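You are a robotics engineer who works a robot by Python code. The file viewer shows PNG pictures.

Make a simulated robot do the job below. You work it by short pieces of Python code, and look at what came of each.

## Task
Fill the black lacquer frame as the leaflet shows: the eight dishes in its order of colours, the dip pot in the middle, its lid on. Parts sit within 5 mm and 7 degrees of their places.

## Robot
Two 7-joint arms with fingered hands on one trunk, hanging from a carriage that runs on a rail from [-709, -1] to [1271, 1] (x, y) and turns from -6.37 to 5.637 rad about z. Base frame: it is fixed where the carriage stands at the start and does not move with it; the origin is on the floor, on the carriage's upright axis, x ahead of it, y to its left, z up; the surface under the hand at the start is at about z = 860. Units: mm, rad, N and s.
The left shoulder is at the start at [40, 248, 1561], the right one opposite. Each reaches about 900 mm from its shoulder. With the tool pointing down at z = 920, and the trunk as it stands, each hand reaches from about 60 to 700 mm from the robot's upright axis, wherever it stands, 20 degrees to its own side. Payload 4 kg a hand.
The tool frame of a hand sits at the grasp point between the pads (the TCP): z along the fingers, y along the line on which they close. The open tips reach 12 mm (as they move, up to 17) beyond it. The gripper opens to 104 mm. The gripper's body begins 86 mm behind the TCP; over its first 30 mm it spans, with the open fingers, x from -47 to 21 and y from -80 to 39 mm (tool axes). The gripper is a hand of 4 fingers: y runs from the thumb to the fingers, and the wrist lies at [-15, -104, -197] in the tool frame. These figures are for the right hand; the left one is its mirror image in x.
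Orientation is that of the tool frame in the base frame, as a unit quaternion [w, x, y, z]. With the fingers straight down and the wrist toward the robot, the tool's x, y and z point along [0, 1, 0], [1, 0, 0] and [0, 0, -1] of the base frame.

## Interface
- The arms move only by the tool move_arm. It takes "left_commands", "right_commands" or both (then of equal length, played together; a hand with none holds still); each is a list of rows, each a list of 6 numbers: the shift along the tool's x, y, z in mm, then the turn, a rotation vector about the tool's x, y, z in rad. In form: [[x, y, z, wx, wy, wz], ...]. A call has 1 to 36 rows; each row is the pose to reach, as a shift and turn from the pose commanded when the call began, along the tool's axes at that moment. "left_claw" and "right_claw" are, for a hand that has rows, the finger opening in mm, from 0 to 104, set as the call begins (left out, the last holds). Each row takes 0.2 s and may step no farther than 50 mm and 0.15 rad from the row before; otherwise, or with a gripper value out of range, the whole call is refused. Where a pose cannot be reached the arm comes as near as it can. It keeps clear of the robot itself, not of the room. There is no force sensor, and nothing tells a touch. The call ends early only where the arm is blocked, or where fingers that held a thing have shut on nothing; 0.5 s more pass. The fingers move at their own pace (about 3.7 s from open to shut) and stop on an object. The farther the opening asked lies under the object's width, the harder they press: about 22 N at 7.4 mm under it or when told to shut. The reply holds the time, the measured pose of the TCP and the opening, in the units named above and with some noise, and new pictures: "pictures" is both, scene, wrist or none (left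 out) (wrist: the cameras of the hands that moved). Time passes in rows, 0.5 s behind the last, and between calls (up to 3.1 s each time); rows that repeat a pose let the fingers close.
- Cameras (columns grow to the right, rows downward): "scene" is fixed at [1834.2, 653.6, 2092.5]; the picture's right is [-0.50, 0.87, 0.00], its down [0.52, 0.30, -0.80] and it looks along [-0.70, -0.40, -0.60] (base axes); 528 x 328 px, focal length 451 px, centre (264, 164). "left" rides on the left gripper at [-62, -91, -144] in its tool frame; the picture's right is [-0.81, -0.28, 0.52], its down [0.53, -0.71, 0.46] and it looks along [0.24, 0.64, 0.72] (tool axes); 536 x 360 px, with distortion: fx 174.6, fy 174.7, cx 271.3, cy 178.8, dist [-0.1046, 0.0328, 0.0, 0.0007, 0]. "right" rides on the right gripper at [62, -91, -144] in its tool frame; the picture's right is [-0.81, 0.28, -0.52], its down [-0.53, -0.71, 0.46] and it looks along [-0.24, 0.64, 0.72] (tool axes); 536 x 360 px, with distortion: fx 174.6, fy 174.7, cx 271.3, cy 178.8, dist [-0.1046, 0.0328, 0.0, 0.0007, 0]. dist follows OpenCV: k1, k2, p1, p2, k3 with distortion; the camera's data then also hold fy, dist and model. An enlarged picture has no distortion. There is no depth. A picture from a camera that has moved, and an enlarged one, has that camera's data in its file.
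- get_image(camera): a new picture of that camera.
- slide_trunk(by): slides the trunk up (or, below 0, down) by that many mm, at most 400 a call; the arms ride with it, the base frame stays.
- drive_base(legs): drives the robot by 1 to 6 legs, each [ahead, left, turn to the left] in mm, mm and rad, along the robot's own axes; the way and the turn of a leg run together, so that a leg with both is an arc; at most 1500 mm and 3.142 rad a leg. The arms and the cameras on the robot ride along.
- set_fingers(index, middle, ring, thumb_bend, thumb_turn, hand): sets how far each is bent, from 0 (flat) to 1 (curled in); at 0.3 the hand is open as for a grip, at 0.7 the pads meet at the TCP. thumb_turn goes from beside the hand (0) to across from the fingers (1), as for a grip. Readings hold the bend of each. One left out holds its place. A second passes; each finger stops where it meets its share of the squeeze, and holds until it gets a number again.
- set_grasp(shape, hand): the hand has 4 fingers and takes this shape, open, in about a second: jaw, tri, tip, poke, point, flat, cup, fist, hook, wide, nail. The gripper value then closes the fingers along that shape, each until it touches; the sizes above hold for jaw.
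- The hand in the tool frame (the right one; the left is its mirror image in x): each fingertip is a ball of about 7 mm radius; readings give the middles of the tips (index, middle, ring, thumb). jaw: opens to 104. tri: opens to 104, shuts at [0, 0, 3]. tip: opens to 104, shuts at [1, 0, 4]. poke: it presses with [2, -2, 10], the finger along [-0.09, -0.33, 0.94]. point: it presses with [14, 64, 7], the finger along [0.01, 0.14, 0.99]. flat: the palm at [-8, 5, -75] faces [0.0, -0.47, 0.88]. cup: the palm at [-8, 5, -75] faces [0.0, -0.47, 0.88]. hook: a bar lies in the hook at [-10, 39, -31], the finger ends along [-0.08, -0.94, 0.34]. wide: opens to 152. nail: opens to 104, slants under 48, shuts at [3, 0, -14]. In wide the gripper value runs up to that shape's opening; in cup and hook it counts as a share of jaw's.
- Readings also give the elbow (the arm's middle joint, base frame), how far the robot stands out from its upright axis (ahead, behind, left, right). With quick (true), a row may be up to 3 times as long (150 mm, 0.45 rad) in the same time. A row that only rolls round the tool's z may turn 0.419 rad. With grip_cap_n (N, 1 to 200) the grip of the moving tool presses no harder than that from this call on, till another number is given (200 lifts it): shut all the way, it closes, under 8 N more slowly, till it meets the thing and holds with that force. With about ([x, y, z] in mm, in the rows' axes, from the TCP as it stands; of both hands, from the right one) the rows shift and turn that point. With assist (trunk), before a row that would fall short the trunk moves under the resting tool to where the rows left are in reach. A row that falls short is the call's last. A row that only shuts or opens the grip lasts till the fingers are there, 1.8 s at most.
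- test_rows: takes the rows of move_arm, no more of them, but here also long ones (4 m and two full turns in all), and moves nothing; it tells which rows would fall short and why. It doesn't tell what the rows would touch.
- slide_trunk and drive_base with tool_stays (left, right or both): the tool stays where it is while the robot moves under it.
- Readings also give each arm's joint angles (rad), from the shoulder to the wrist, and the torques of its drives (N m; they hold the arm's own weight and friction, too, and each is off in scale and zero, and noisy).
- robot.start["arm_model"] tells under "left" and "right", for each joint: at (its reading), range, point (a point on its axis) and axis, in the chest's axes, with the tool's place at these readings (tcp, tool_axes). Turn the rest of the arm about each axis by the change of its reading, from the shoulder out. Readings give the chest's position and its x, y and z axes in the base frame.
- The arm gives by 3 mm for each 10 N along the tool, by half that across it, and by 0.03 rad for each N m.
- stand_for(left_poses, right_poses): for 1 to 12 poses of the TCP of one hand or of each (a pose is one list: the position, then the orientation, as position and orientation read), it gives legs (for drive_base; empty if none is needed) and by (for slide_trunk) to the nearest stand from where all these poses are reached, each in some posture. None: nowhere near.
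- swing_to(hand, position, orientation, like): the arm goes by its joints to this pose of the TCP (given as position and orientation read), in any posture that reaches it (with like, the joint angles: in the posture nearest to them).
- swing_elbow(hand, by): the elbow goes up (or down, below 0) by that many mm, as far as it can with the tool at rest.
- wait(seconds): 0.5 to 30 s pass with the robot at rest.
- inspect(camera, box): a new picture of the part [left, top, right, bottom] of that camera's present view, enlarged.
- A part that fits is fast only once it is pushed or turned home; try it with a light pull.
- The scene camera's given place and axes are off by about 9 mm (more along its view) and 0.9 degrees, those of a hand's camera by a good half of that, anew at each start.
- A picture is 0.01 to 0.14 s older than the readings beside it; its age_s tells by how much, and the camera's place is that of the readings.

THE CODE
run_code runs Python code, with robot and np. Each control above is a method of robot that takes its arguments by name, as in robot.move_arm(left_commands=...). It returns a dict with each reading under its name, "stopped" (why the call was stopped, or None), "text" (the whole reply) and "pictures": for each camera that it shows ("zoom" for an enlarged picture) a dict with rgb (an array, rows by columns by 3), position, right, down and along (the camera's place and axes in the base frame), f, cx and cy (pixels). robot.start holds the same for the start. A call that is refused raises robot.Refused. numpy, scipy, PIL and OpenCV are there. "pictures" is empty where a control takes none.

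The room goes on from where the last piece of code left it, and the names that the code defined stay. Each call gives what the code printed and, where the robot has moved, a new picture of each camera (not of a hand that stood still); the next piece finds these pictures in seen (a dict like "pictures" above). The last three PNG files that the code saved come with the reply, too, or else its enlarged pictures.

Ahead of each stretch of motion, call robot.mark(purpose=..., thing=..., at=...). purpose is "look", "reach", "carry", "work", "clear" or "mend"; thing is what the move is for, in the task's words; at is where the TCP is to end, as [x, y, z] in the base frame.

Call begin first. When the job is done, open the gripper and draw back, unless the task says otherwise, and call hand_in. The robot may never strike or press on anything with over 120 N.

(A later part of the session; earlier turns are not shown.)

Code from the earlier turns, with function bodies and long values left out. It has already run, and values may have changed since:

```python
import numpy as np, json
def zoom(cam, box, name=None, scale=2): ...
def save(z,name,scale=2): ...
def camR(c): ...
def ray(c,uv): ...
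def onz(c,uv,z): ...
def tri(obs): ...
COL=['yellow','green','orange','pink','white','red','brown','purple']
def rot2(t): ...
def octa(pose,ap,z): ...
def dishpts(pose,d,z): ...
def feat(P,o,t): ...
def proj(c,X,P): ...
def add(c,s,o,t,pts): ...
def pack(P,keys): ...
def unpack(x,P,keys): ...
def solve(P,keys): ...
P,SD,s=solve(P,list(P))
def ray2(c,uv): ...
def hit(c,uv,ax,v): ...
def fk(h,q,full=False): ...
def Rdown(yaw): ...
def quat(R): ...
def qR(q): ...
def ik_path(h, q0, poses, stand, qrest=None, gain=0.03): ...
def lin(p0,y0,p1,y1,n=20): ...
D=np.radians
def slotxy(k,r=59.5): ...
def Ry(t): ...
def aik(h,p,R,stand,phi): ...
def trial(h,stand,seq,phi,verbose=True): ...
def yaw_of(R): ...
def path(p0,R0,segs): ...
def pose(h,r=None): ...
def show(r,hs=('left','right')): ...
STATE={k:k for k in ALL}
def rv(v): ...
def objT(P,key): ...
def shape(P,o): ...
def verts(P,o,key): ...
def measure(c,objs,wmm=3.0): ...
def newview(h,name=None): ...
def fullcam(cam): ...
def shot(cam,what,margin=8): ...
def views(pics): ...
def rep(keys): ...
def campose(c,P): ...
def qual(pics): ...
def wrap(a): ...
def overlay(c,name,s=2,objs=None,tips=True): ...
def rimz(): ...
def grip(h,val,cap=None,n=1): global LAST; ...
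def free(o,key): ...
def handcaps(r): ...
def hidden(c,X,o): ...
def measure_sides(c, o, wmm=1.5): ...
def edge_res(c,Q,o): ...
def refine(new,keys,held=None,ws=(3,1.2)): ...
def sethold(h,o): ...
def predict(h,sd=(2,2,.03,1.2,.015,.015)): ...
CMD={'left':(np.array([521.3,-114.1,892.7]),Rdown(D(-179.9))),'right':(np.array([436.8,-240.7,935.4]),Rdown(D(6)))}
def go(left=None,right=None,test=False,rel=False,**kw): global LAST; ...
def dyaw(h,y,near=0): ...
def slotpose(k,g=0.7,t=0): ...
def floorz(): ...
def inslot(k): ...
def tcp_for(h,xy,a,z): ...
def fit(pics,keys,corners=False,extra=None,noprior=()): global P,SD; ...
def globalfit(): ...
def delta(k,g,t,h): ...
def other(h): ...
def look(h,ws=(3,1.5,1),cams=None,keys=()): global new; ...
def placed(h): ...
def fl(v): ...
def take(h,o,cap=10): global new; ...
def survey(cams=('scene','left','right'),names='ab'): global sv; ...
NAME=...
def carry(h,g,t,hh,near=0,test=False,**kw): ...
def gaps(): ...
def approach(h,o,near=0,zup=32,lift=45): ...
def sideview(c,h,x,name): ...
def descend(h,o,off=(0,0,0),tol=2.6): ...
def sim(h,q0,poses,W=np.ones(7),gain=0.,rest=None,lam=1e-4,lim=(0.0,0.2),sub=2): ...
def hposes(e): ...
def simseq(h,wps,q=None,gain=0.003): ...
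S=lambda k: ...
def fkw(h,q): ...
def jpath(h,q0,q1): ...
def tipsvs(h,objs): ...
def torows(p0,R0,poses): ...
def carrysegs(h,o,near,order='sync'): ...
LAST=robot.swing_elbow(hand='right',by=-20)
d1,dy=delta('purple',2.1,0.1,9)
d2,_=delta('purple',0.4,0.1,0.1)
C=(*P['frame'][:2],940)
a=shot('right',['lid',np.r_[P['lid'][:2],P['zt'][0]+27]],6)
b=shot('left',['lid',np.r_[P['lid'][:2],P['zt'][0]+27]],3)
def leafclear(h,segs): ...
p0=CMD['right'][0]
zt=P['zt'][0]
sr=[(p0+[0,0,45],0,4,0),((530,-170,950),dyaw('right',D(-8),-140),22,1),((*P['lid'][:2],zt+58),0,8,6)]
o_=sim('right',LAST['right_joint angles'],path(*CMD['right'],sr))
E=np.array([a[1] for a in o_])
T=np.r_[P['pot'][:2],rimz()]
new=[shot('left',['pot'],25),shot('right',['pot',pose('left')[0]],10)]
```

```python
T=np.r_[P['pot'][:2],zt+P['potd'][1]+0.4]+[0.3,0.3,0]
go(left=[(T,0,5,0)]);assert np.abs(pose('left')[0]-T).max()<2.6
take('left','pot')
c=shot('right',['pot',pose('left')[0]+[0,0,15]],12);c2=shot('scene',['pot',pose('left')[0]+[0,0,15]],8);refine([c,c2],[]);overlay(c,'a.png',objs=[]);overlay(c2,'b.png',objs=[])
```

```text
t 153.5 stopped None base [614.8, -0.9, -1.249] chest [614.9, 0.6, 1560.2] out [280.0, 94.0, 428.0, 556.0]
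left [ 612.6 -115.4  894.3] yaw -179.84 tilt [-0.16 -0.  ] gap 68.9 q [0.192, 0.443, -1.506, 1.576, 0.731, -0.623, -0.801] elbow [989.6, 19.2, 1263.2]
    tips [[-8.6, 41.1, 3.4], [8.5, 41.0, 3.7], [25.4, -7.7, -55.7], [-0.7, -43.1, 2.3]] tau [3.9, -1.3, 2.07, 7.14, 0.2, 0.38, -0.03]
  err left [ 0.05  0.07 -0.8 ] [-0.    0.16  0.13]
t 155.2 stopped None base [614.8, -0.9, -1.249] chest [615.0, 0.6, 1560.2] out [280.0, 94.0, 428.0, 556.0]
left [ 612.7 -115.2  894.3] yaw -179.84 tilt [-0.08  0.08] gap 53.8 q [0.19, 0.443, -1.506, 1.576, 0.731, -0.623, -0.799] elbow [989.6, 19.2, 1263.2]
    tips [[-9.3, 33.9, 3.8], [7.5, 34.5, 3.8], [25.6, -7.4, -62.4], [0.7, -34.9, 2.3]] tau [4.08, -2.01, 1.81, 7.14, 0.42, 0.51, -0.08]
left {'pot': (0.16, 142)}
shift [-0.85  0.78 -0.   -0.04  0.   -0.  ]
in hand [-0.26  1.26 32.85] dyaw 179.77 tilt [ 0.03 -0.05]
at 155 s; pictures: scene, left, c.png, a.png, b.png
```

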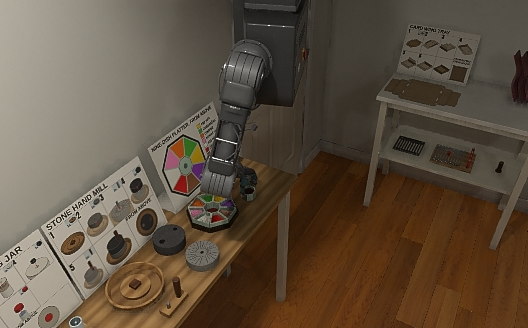

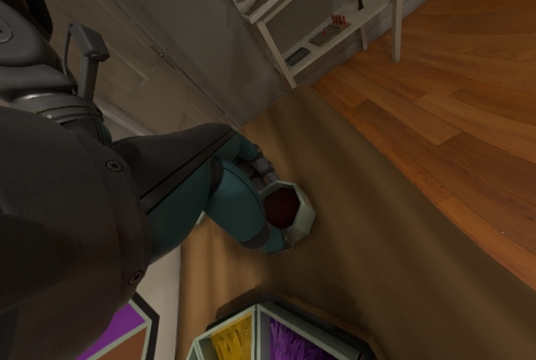

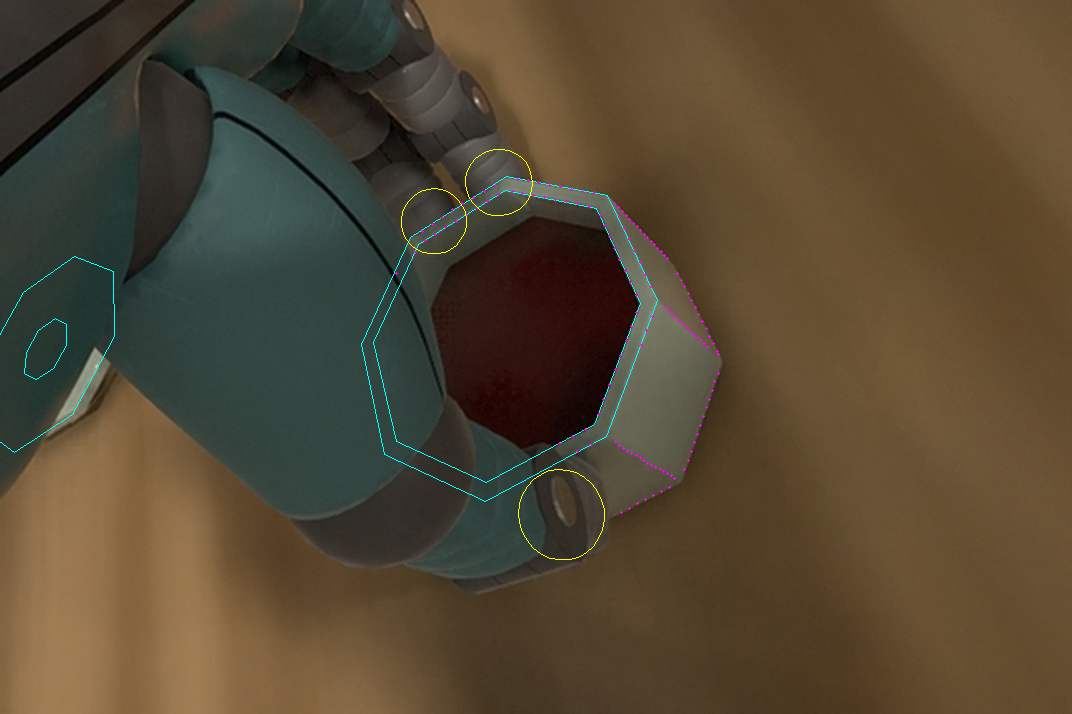

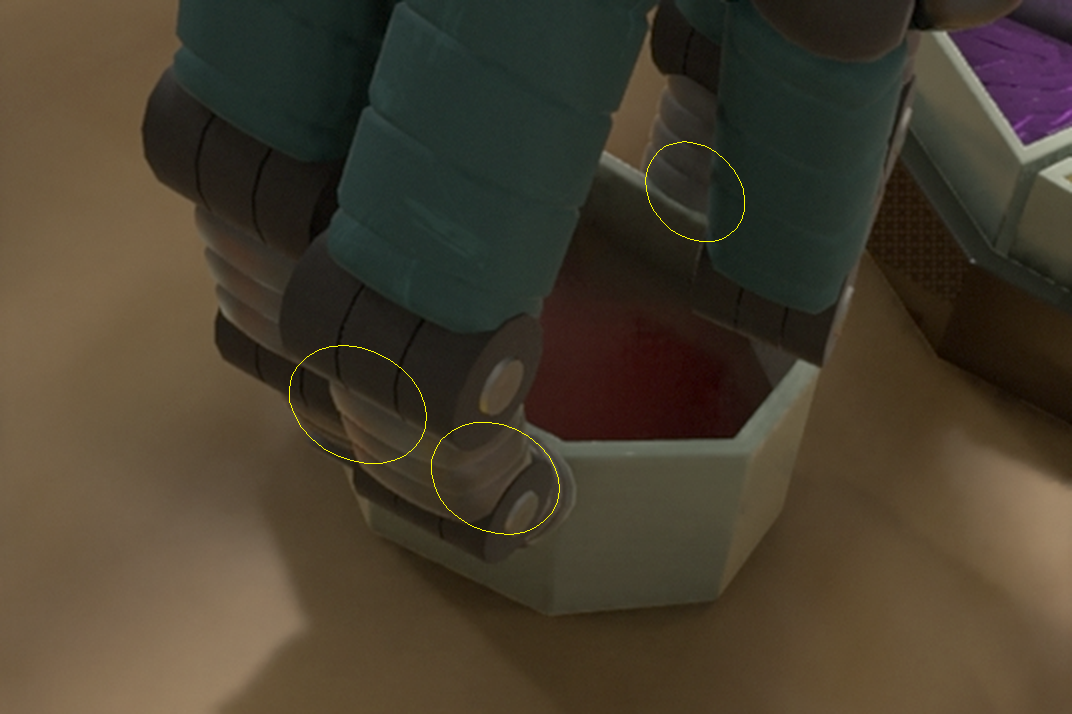

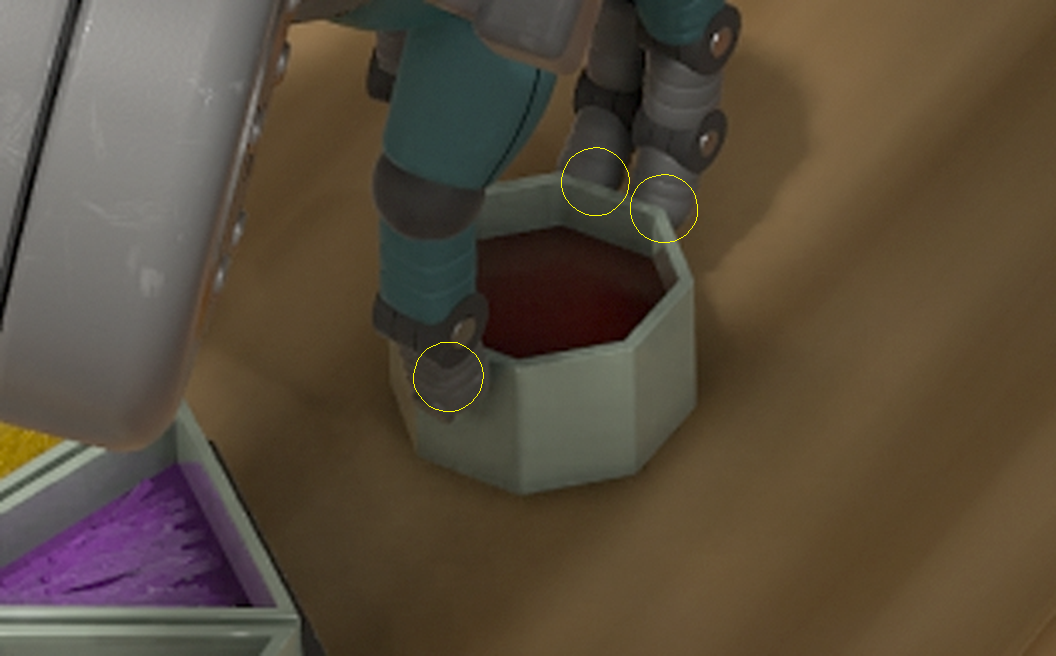

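```python
def potgaps(V):
    out=[]
    for o in COL:
        A=verts(P,o,STATE[o])[2];a=P[STATE[o]][2];n=np.array([np.cos(a),np.sin(a)]);out.append(((A[0,:2]-V[:,:2])@n).min())
    return np.array(out)
from scipy.optimize import minimize
f=lambda x:np.log(np.exp(-4*potgaps(octa(np.r_[x,P['frame'][2]-0.003],P['potd'][0],0))).sum())
HOLE=minimize(f,P['frame'][:2]).x;HA=P['frame'][2]-0.003;print(HOLE-P['frame'][:2],potgaps(octa(np.r_[HOLE,HA],P['potd'][0],0)))
T,y=tcp_for('left',HOLE,HA,floorz()+38.5);p0=CMD['left'][0];top=p0[2]+60
robot.mark(purpose='carry',thing=NAME['pot'],at=fl(T-[0,0,27]))
go(left=[((p0[0],p0[1],top),0,6,0),((T[0],T[1],top),dyaw('left',y),10,1.5),(T,0,4,1.5)])
def potrep():
    v=P[STATE['pot']];V=verts(P,'pot',STATE['pot']);print('pot off',v[:2]-HOLE,'yaw %.2f'%np.degrees(wrap(v[2]-HA)),('h %.2f tilt %s'%(v[3]-floorz(),np.degrees(v[4:])) if len(v)>3 else ''),'\n bottom gaps',potgaps(V[2]),'\n top gaps',potgaps(V[0]))
look('left',(4,1.5,1));potrep()
```

```text
[0.11 0.2 ] [1.33 2.16 1.59 1.85 1.34 2.14 1.56 1.92]
t 159.1 stopped None base [614.8, -0.9, -1.249] chest [615.0, 0.7, 1560.2] out [318.0, 94.0, 536.0, 556.0]
left [ 781.8 -180.7  940.1] yaw -173.51 tilt [ 0.09 -0.08] gap 53.8 q [0.354, 0.812, -1.414, 1.756, 1.189, -0.613, -1.068] elbow [1096.2, 23.2, 1333.5]
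    tips [[-9.3, 33.9, 3.8], [7.5, 34.5, 3.8], [24.4, -5.4, -66.1], [0.7, -34.9, 2.3]] tau [6.61, 4.33, 3.67, 5.94, 0.34, 0.43, -0.08]
  err left [-0.56 -0.41 -0.61] [ 0.09 -0.08 -0.04]
pot_61 [ 782.21 -180.71    0.11  906.96   -0.02   -0.01] +- [0.13 0.08 0.   0.1  0.   0.  ] yaw 6.40
v61left [ 0.29  0.    0.44 -0.75 -1.03 -0.19] +- [0.2  0.21 0.14 1.03 1.04 0.53] 
v61right [-0.88  0.2   0.41 -0.4  -0.64 -1.05] +- [0.19 0.34 0.3  0.61 0.71 0.88] 
left {'yellow': (0.1, 56), 'green': (1.76, 1), 'orange': (0.23, 28), 'pink': (0.26, 24), 'white': (0.24, 52), 'red': (0.2, 85), 'brown': (0.23, 134), 'purple': (0.18, 94), 'pot': (0.15, 120), 'frame': (0.39, 16)}
left {'yellow': (0.06, 56), 'green': (0.79, 1), 'orange': (0.15, 36), 'pink': (0.22, 114), 'white': (0.18, 143), 'red': (0.28, 152), 'brown': (0.11, 152), 'purple': (0.08, 132), 'pot': (0.16, 123), 'frame': (0.35, 96)}
scene {'yellow': (0.18, 74), 'green': (2.18, 2), 'orange': (0.17, 79), 'pink': (0.22, 146), 'white': (0.2, 150), 'red': (0.29, 140), 'brown': (0.12, 149), 'purple': (0.15, 144), 'pot': (0.13, 150), 'frame': (0.25, 111)}
right {'yellow': (0.21, 152), 'green': (0.24, 152), 'orange': (0.23, 131), 'pink': (0.21, 86), 'red': (0.15, 106), 'brown': (0.19, 154), 'purple': (0.11, 154), 'pot': (0.44, 142), 'frame': (0.54, 100)}
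in hand [ 0.1  -0.35 33.14] dyaw 179.91 tilt [-0.93 -0.62]
pot off [ 1.13 -0.53] yaw 0.11 h 37.60 tilt [-0.93 -0.62] 
 bottom gaps [2.41 2.47 0.94 0.62 0.24 1.88 2.21 3.16] 
 top gaps [2.12 2.67 1.52 1.24 0.55 1.68 1.63 2.54]
at 159 s; pictures: scene, left, a.png, b.png, c.png
```

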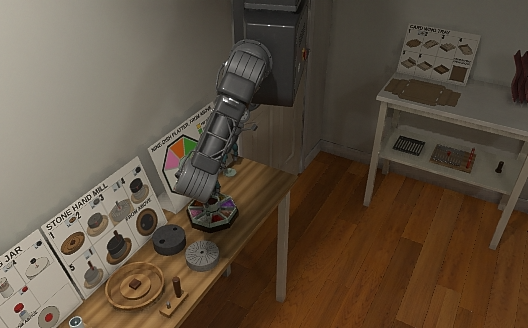

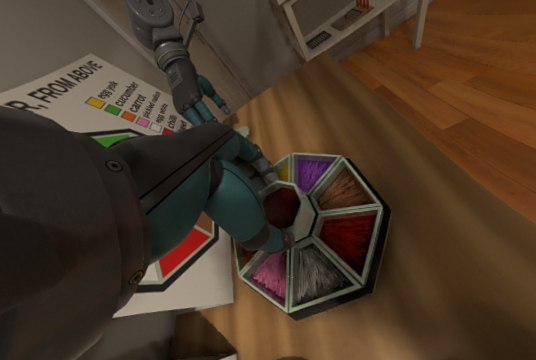

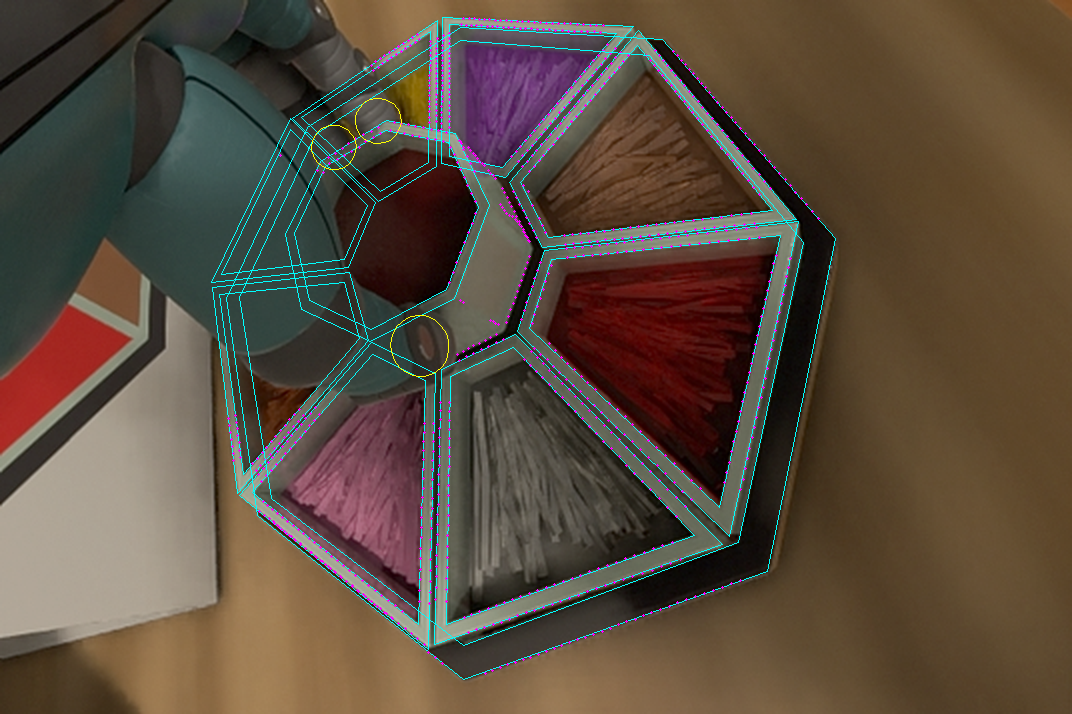

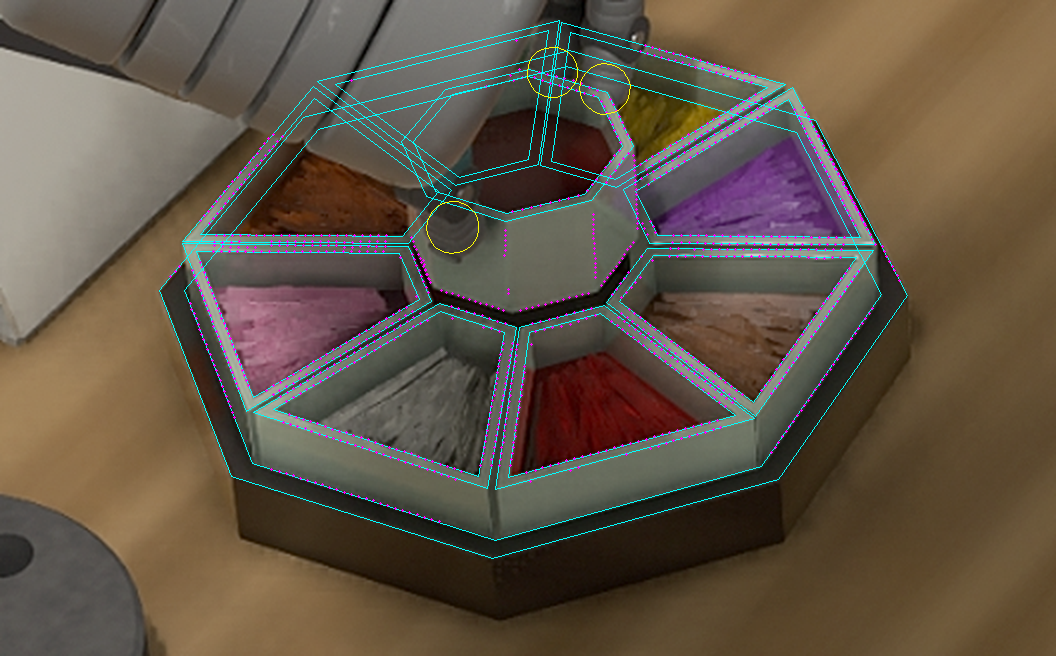

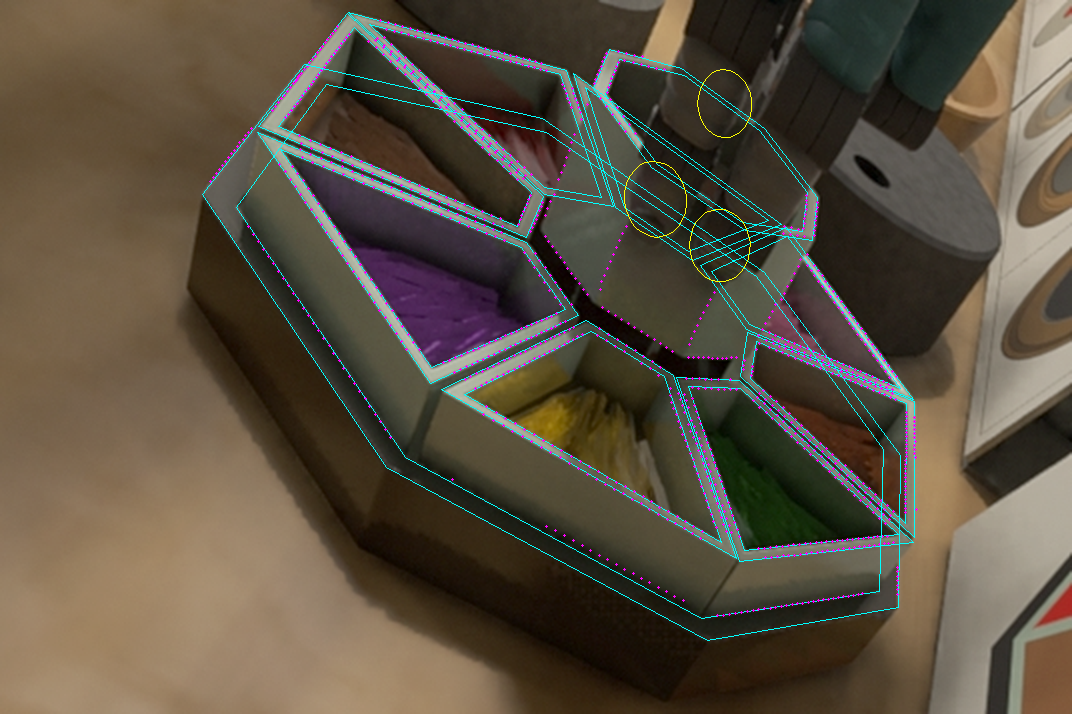

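```python
v=P[STATE['pot']];d=HOLE-v[:2];h=v[3]-floorz()
go(left=[((*d,-1.5),0,2,0),((*d,31-h),0,3,0.5)],rel=True)
look('left');potrep()
```

```text
t 160.3 stopped None base [614.8, -0.9, -1.249] chest [615.0, 0.6, 1560.2] out [317.0, 94.0, 533.0, 556.0]
left [ 781.  -178.4  933. ] yaw -173.51 tilt [ 0.09 -0.08] gap 53.1 q [0.349, 0.799, -1.417, 1.733, 1.19, -0.604, -1.079] elbow [1089.7, 20.7, 1333.3]
    tips [[-9.3, 33.9, 3.8], [8.6, 34.4, 4.5], [25.8, -3.7, -65.7], [0.7, -34.9, 2.3]] tau [6.65, 4.06, 3.73, 5.81, 0.47, 0.37, -0.08]
  err left [-0.23  1.36 -1.1 ] [ 0.09 -0.08 -0.04]
pot_62 [ 780.93 -179.76    0.11  900.89    0.     -0.01] +- [0.13 0.08 0.   0.1  0.   0.  ] yaw 6.22
v62left [ 1.46 -0.54  0.1  -1.77 -0.41  1.66] +- [0.2  0.2  0.14 1.01 1.07 0.52] 
v62right [-0.92  0.37  0.43 -0.56 -0.82 -1.26] +- [0.19 0.34 0.29 0.61 0.7  0.87] 
left {'yellow': (0.12, 54), 'green': (3.13, 1), 'orange': (0.18, 30), 'pink': (0.24, 30), 'white': (0.35, 43), 'red': (0.21, 90), 'brown': (0.21, 137), 'purple': (0.19, 82), 'pot': (0.12, 127), 'frame': (0.37, 17)}
left {'yellow': (0.16, 54), 'green': (1.54, 1), 'orange': (0.14, 34), 'pink': (0.23, 116), 'white': (0.17, 136), 'red': (0.26, 152), 'brown': (0.12, 149), 'purple': (0.11, 132), 'pot': (0.12, 130), 'frame': (0.26, 82)}
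scene {'yellow': (0.19, 68), 'green': (2.26, 2), 'orange': (0.18, 81), 'pink': (0.22, 148), 'white': (0.18, 149), 'red': (0.31, 139), 'brown': (0.13, 146), 'purple': (0.15, 136), 'pot': (0.18, 148), 'frame': (0.25, 111)}
right {'yellow': (0.19, 145), 'green': (0.24, 151), 'orange': (0.21, 126), 'pink': (0.3, 92), 'red': (0.16, 92), 'brown': (0.16, 150), 'purple': (0.13, 154), 'pot': (0.3, 111), 'frame': (0.55, 102)}
in hand [ 1.39  0.27 32.11] dyaw 179.73 tilt [ 0.23 -0.47]
pot off [-0.15  0.41] yaw -0.08 h 31.53 tilt [ 0.23 -0.47] 
 bottom gaps [1.21 2.38 2.   2.24 1.46 1.9  1.11 1.53] 
 top gaps [0.93 2.1  1.89 2.37 1.75 2.17 1.22 1.39]
at 160 s; pictures: scene, left, a.png, b.png, c.png
```

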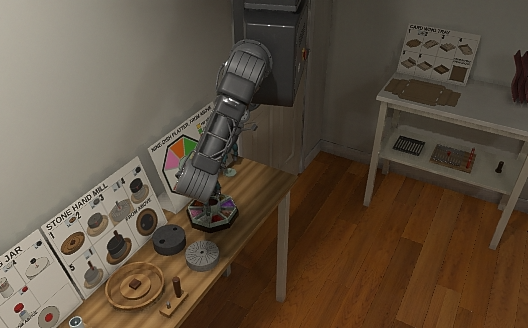

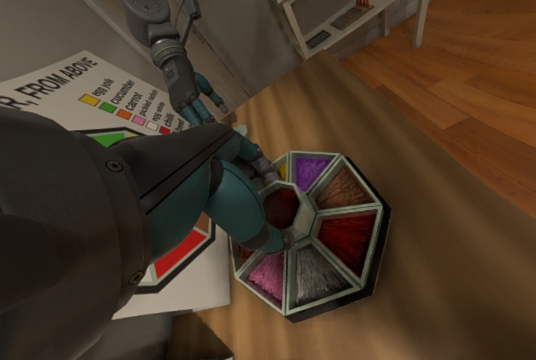

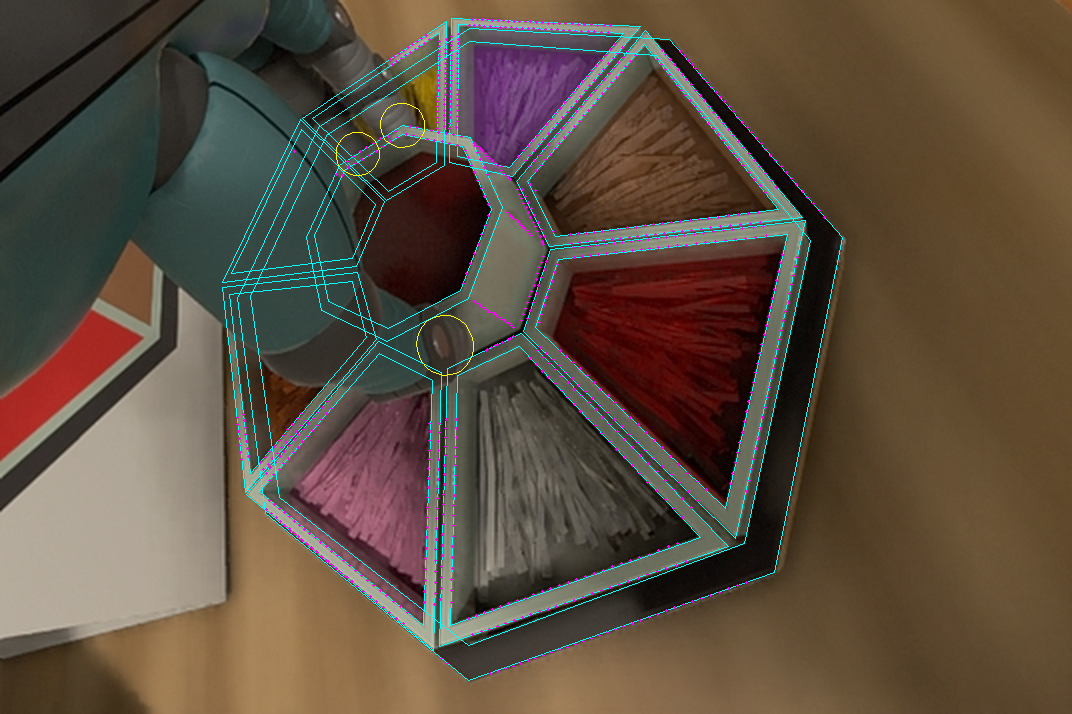

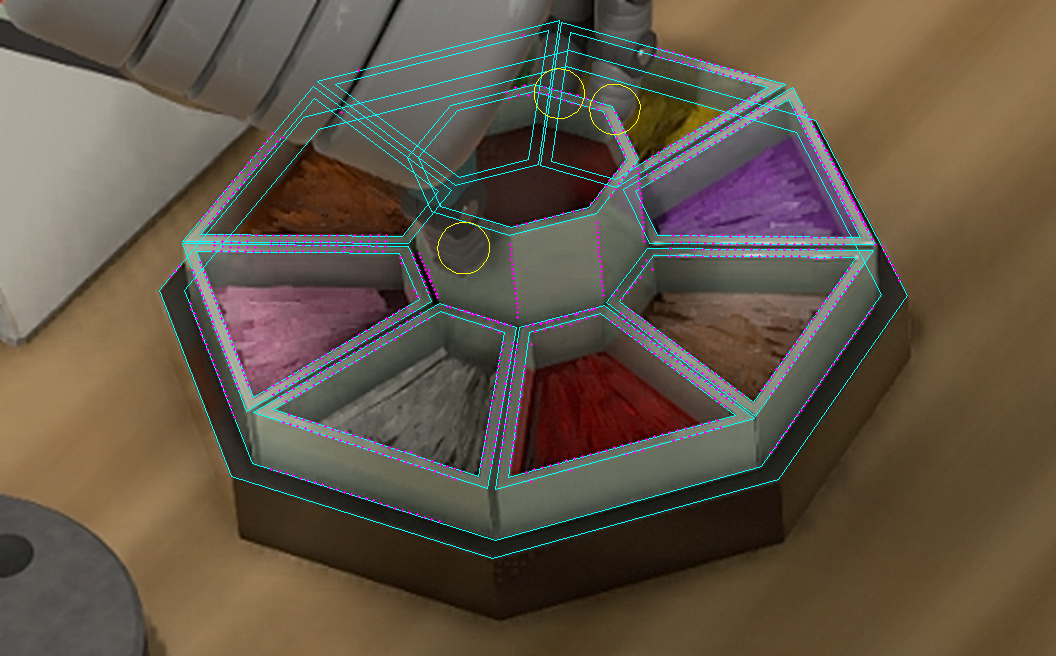

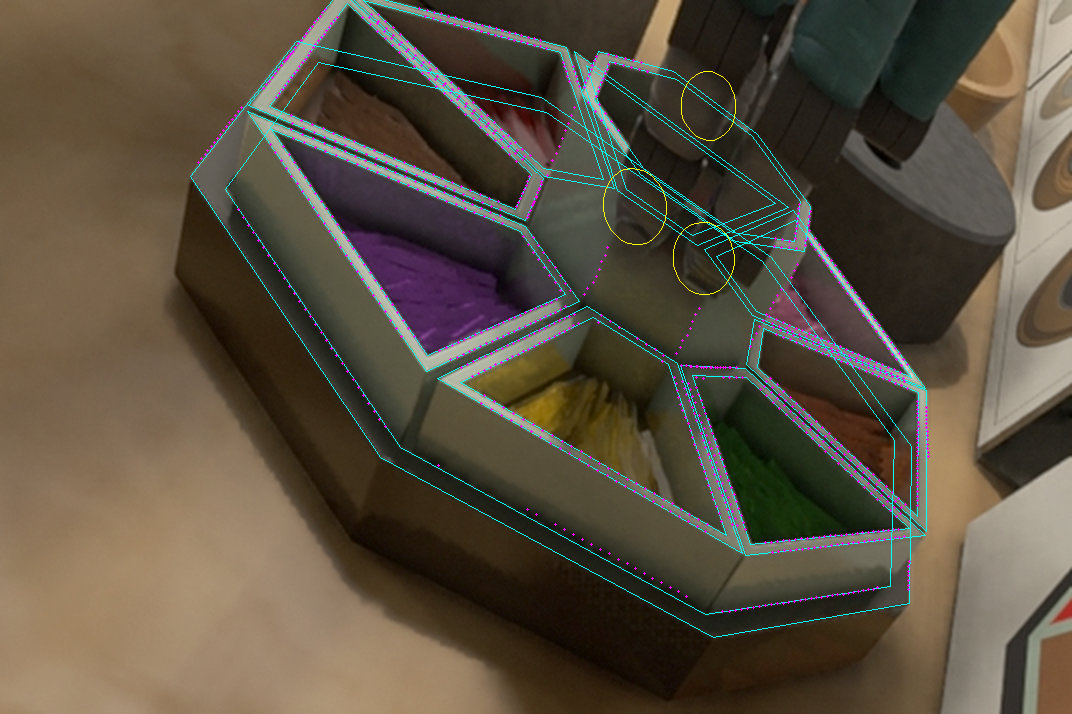

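```python
v=P[STATE['pot']];h=v[3]-floorz()
go(left=[((0,-0.2,11.5-h),0,5,0)],rel=True)
look('left');potrep()
c=shot('right',['pot'],8);save(c,'b.png');c=shot('scene',['pot'],8);save(c,'c.png')
```

```text
t 161.7 stopped None base [614.8, -0.9, -1.249] chest [615.0, 0.6, 1560.3] out [317.0, 94.0, 524.0, 556.0]
left [ 780.5 -180.5  913.9] yaw -173.51 tilt [ 0.09 -0.08] gap 53.1 q [0.342, 0.763, -1.422, 1.656, 1.23, -0.579, -1.143] elbow [1083.6, 21.1, 1320.4]
    tips [[-9.3, 33.9, 3.8], [8.6, 34.4, 4.5], [25.8, -3.7, -65.7], [0.7, -34.9, 2.3]] tau [6.6, 3.22, 3.51, 4.88, 0.23, 0.39, 0.0]
  err left [-0.73 -0.54 -0.17] [ 0.09 -0.08 -0.04]
pot_63 [ 780.93 -180.1     0.11  881.25    0.     -0.01] +- [0.18 0.17 0.   0.13 0.   0.01] yaw 6.13
v63left [ 1.3  -0.01  0.34 -0.6  -1.69  1.24] +- [0.19 0.18 0.14 1.01 1.13 0.56] 
v63right [-0.82  0.34  0.63 -0.66 -0.25 -1.2 ] +- [0.18 0.32 0.29 0.61 0.67 0.82] 
left {'yellow': (0.51, 26), 'orange': (0.12, 26), 'pink': (0.17, 20), 'white': (0.24, 35), 'red': (0.21, 87), 'brown': (0.23, 116), 'purple': (0.17, 64), 'pot': (0.18, 76), 'frame': (0.48, 12)}
left {'yellow': (0.16, 56), 'orange': (0.1, 30), 'pink': (0.21, 106), 'white': (0.19, 128), 'red': (0.27, 153), 'brown': (0.12, 149), 'purple': (0.09, 138), 'pot': (0.16, 78), 'frame': (0.27, 64)}
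scene {'yellow': (0.33, 63), 'orange': (0.22, 80), 'pink': (0.22, 136), 'white': (0.19, 141), 'red': (0.31, 137), 'brown': (0.12, 153), 'purple': (0.15, 138), 'pot': (0.19, 85), 'frame': (0.25, 111)}
right {'yellow': (0.29, 135), 'green': (0.24, 148), 'orange': (0.22, 124), 'pink': (0.24, 86), 'white': (0.16, 40), 'red': (0.14, 114), 'brown': (0.18, 150), 'purple': (0.12, 152), 'pot': (0.23, 69), 'frame': (0.36, 112)}
in hand [-0.3  -0.42 32.65] dyaw 179.65 tilt [ 0.24 -0.37]
pot off [-0.15  0.07] yaw -0.16 h 11.89 tilt [ 0.24 -0.37] 
 bottom gaps [1.16 2.09 1.64 2.04 1.51 2.15 1.44 1.72] 
 top gaps [0.93 1.85 1.52 2.12 1.74 2.39 1.55 1.64]
at 162 s; pictures: scene, left, a.png, b.png, c.png
```

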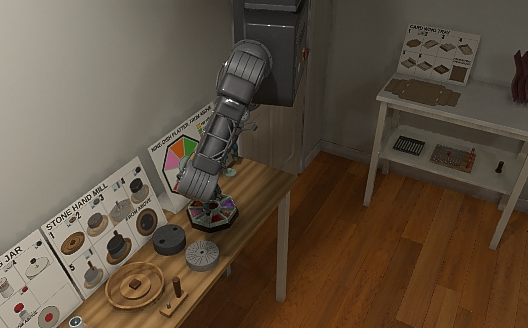

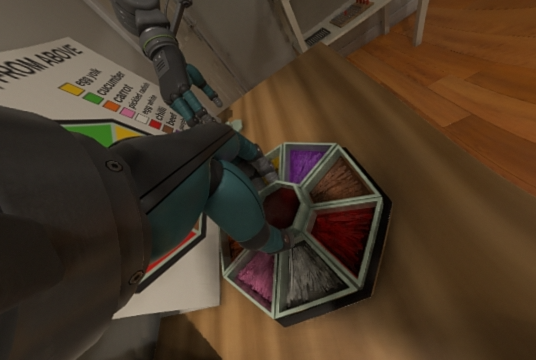

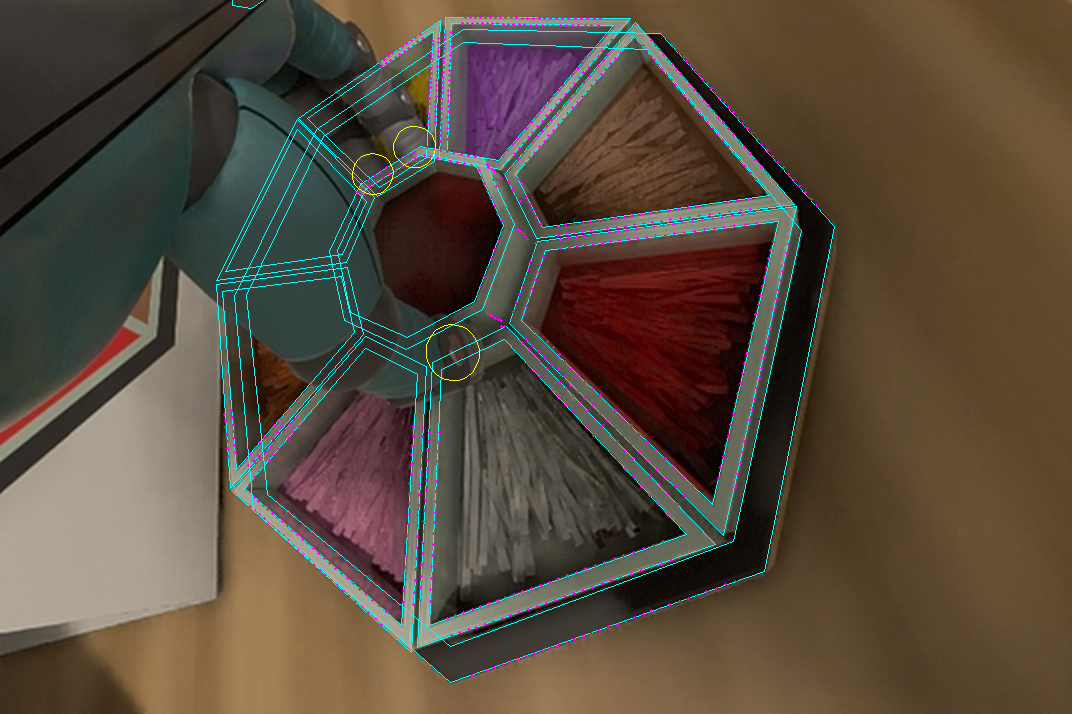

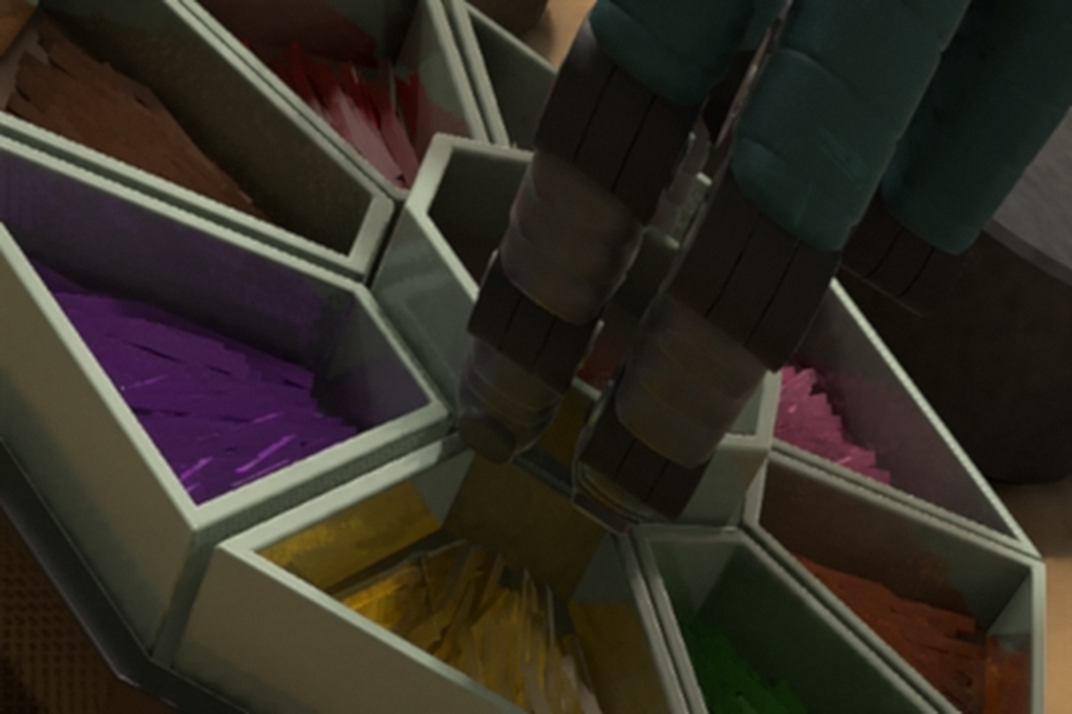

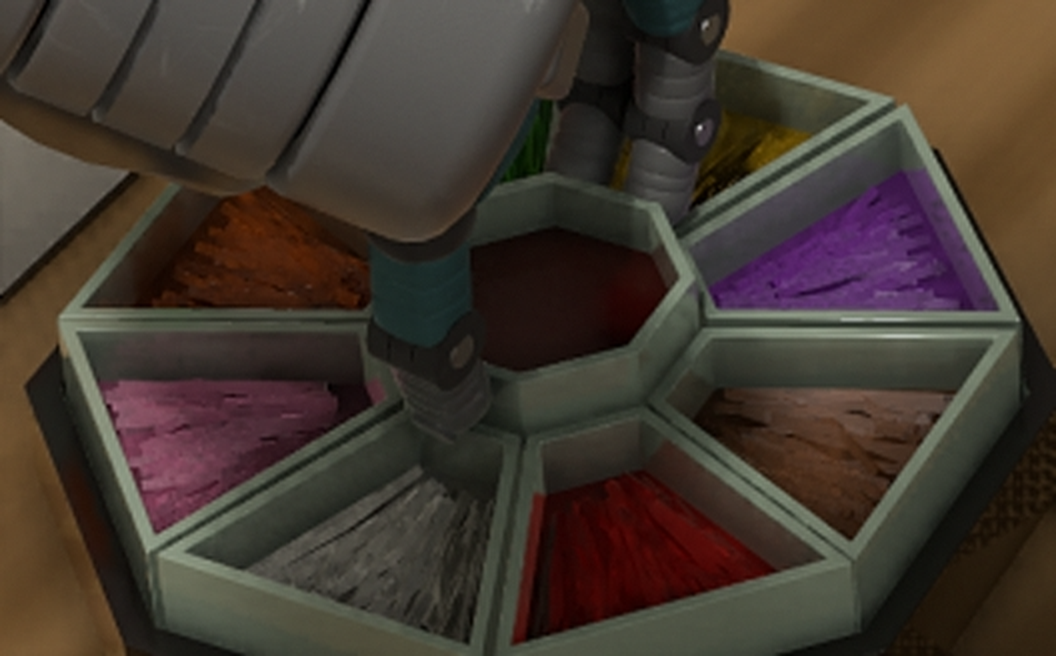

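```python
PARKL=(850,60,985)
robot.mark(purpose='clear',thing=NAME['pot'],at=fl(PARKL))
grip('left',60,n=2);k=placed('left')
new=[shot('left',['frame'],5),shot('scene',['frame'],5)];refine(new,[k]);qual(new);potrep();overlay(new[1],'c.png')
assert all(np.median(np.abs(edge_res(c,P,'pot')))<0.6 for c in new) and LAST['left_finger_gap']>57.5
p0=CMD['left'][0];T=np.r_[P['lid'][:2],zt+23.8]
sr=[(CMD['right'][0],0,8,0),(T,0,6,0)];print(leafclear('right',sr))
go(left=[(p0+[0,0,35],0,4,0),(PARKL,dyaw('left',D(-105)),12,1)],right=sr,right_claw=32)
survey(('scene','left'));gaps();potrep()
new=[shot('right',['lid'],25)];refine(new,[]);qual(new);tipsvs('right',['lid']);overlay(new[0],'c.png')
```

```text
t 162.6 stopped None base [614.8, -0.9, -1.249] chest [615.0, 0.6, 1560.2] out [318.0, 94.0, 524.0, 556.0]
left [ 780.6 -180.6  913.9] yaw -173.35 tilt [ 0.09 -0.08] gap 59.1 q [0.342, 0.763, -1.422, 1.658, 1.23, -0.579, -1.141] elbow [1083.6, 21.1, 1320.4]
    tips [[-8.4, 37.1, 4.0], [9.5, 37.0, 4.4], [25.8, -3.7, -65.7], [-0.3, -37.7, 2.4]] tau [7.18, 3.49, 3.61, 5.41, 0.22, 0.18, -0.03]
left {'yellow': (0.2, 65), 'green': (0.33, 4), 'orange': (0.15, 30), 'pink': (0.22, 104), 'white': (0.18, 126), 'red': (0.23, 154), 'brown': (0.12, 154), 'purple': (0.1, 154), 'pot': (0.07, 71), 'frame': (0.23, 64)}
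scene {'yellow': (0.42, 76), 'green': (0.34, 13), 'orange': (0.25, 81), 'pink': (0.2, 137), 'white': (0.19, 138), 'red': (0.29, 141), 'brown': (0.22, 154), 'purple': (0.17, 153), 'pot': (0.1, 78), 'frame': (0.23, 111)}
pot off [ 0.36 -0.98] yaw -0.12  
 bottom gaps [1.55 1.6  0.55 0.98 1.09 2.66 2.54 2.79] 
 top gaps [1.55 1.6  0.55 0.98 1.09 2.66 2.54 2.79]
{'wrist': 38.2, 'palm': 35.4, 'ring': 24.7, 'knuckle': 38.7, 'cam': 145.2}
t 167.1 stopped None base [614.8, -0.9, -1.249] chest [614.3, -1.2, 1561.2] out [280.0, 126.0, 618.0, 544.0]
left [849.2  59.1 985.8] yaw -104.82 tilt [-0.34  0.04] gap 59.3 q [-0.873, 1.178, -0.881, 2.079, -1.307, -0.627, 1.747] elbow [1105.8, 225.1, 1450.9]
    tips [[-8.4, 37.1, 4.0], [9.5, 37.0, 4.4], [25.0, -7.5, -55.7], [-0.3, -37.7, 2.4]] tau [-4.84, 6.68, -1.4, 5.11, -0.3, -0.1, -0.06]
right [ 522.1 -267.7  885.7] yaw -8.03 tilt [ 0.08 -0.09] gap 32.0 q [-0.232, 0.782, -0.838, 1.663, 0.887, -0.347, -0.721] elbow [177.1, -149.7, 1318.4]
    tips [[8.7, 22.9, 3.2], [-8.5, 23.3, 4.0], [-24.3, -6.8, -54.8], [0.4, -23.9, 2.3]] tau [1.59, 9.07, 1.73, 5.98, 0.15, 0.56, 0.0]
  err left [-0.8 -0.9  0.8] [-0.34  0.04  0.18]
  err right [ 0.92 -0.02  0.41] [-0.08  0.09 -0.03]
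yellow gap 1.47 tang 1.42 yaw -0.75
green gap 0.49 tang 0.39 yaw -0.20
orange gap 1.04 tang 0.44 yaw 0.02
pink gap 0.78 tang 0.13 yaw -0.44
white gap 1.08 tang 0.57 yaw -1.00
red gap 0.33 tang 0.18 yaw 0.19
brown gap 0.95 tang -0.72 yaw -0.15
purple gap 0.63 tang 0.04 yaw -0.08
scene {'yellow': (0.1, 154), 'green': (0.18, 154), 'orange': (0.2, 154), 'pink': (0.21, 153), 'white': (0.17, 154), 'red': (0.2, 154), 'brown': (0.16, 154), 'purple': (0.15, 154), 'pot': (0.11, 128), 'frame': (0.29, 116)}
left {'yellow': (0.16, 154), 'green': (0.16, 154), 'orange': (0.2, 153), 'pink': (0.3, 60), 'white': (0.15, 16), 'red': (0.33, 70), 'brown': (0.11, 154), 'purple': (0.13, 154), 'pot': (0.12, 128), 'frame': (0.08, 54)}
gaps ['yellow|green 0.2 0.9', 'green|orange 1.5 1.9', 'orange|pink 1.4 1.0', 'pink|white 2.1 1.5', 'white|red 0.8 2.2', 'red|brown 1.0 0.7', 'brown|purple 2.2 2.4', 'purple|yellow 2.9 2.3']
pot off [ 0.19 -0.89] yaw -0.09  
 bottom gaps [1.31 1.81 0.84 1.18 1.18 2.6  2.42 2.67] 
 top gaps [1.31 1.81 0.84 1.18 1.18 2.6  2.42 2.67]
right {'lid': (0.19, 37)}
TCP by vision [ 521.53 -266.94  884.66] minus command [ 0.35  0.73 -0.63]
lid [[15.1, 26.7], [29.5, 7.6], [26.1, -16.1], [7.0, -30.5], [-16.6, -27.1], [-31.0, -8.0], [-27.7, 15.6], [-8.6, 30.0]]
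at 167 s; pictures: scene, right, left, a.png, b.png, c.png
```

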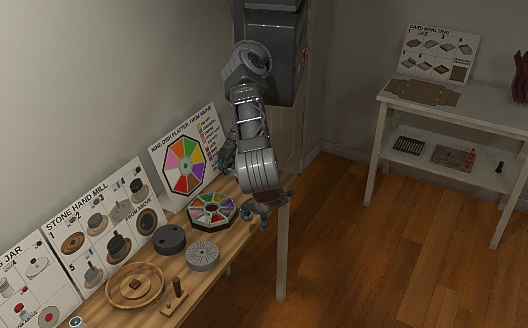

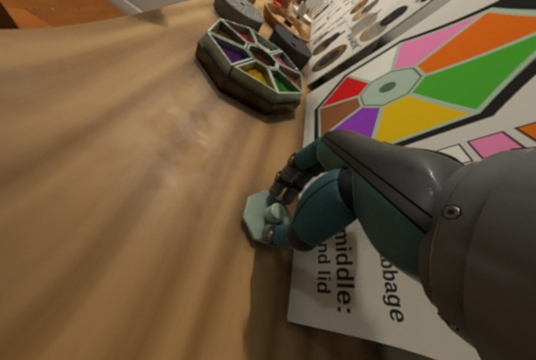

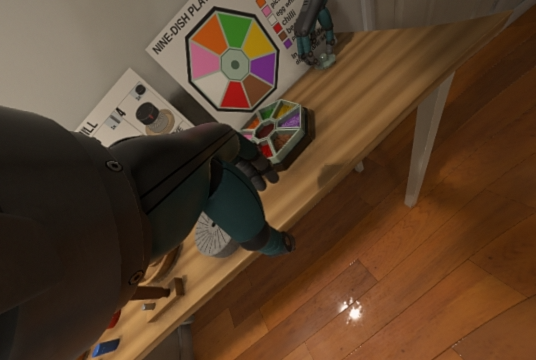

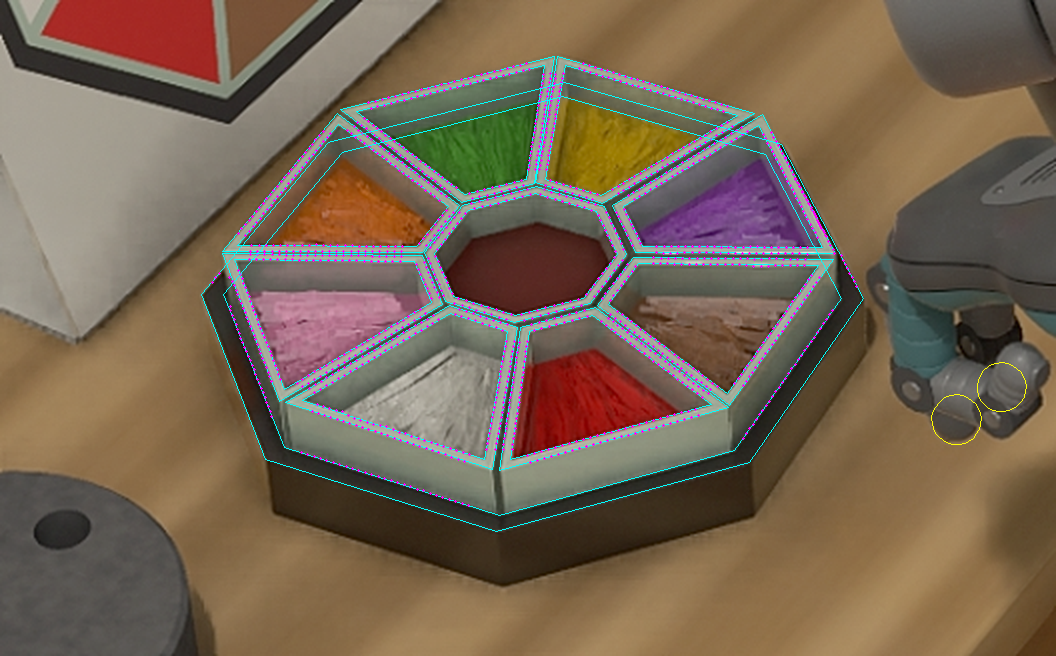

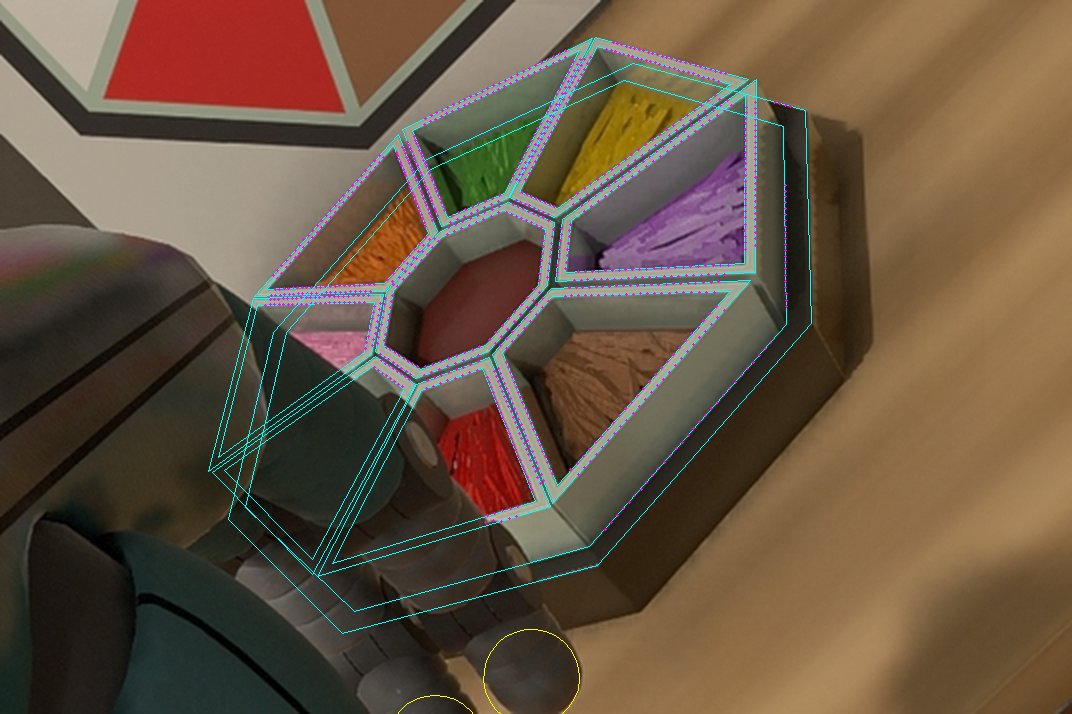

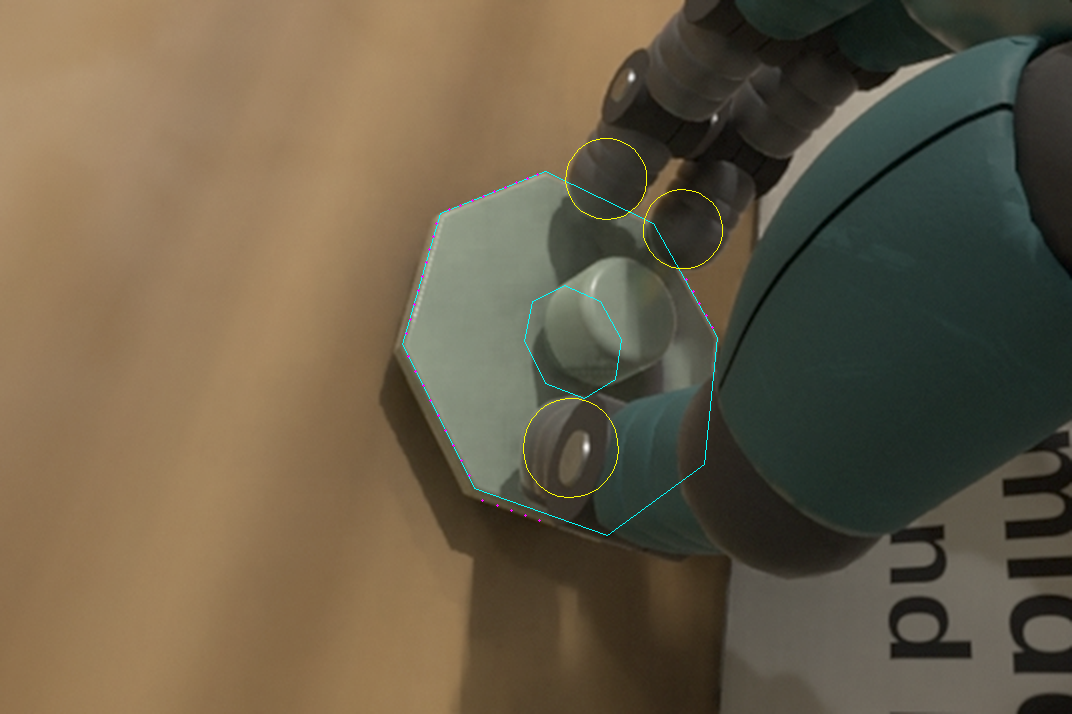

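```python
_ms=measure_sides
def measure_sides(c,o,wmm=1.5):
    if o!='lid': _ms(c,o,wmm)
robot.mark(purpose='reach',thing='lid',at=fl(T))
take('right','lid')
assert 8<LAST['right_finger_gap']<22
print(inslot('yellow'))
```

```text
t 169.0 stopped None base [614.8, -0.9, -1.249] chest [614.3, -1.2, 1561.2] out [279.0, 126.0, 618.0, 544.0]
right [ 522.  -267.5  885.8] yaw -8.03 tilt [ 0.08 -0.09] gap 10.2 q [-0.232, 0.784, -0.838, 1.663, 0.888, -0.347, -0.721] elbow [177.1, -149.7, 1318.4]
    tips [[9.1, 10.5, 3.5], [-8.6, 12.3, 3.0], [-25.0, -6.7, -60.6], [-0.7, -12.9, 3.5]] tau [2.49, 8.89, 1.41, 5.74, 0.16, 0.58, -0.01]
right {'lid': (0.53, 41)}
shift [ 1.72 -1.09  0.04  0.12  0.    0.  ]
in hand [-1.09  1.1  24.18] dyaw 10.55 tilt [0.05 0.06]
gap 1.47 tang 1.42 yaw -0.75
at 169 s; pictures: scene, right, c.png
```

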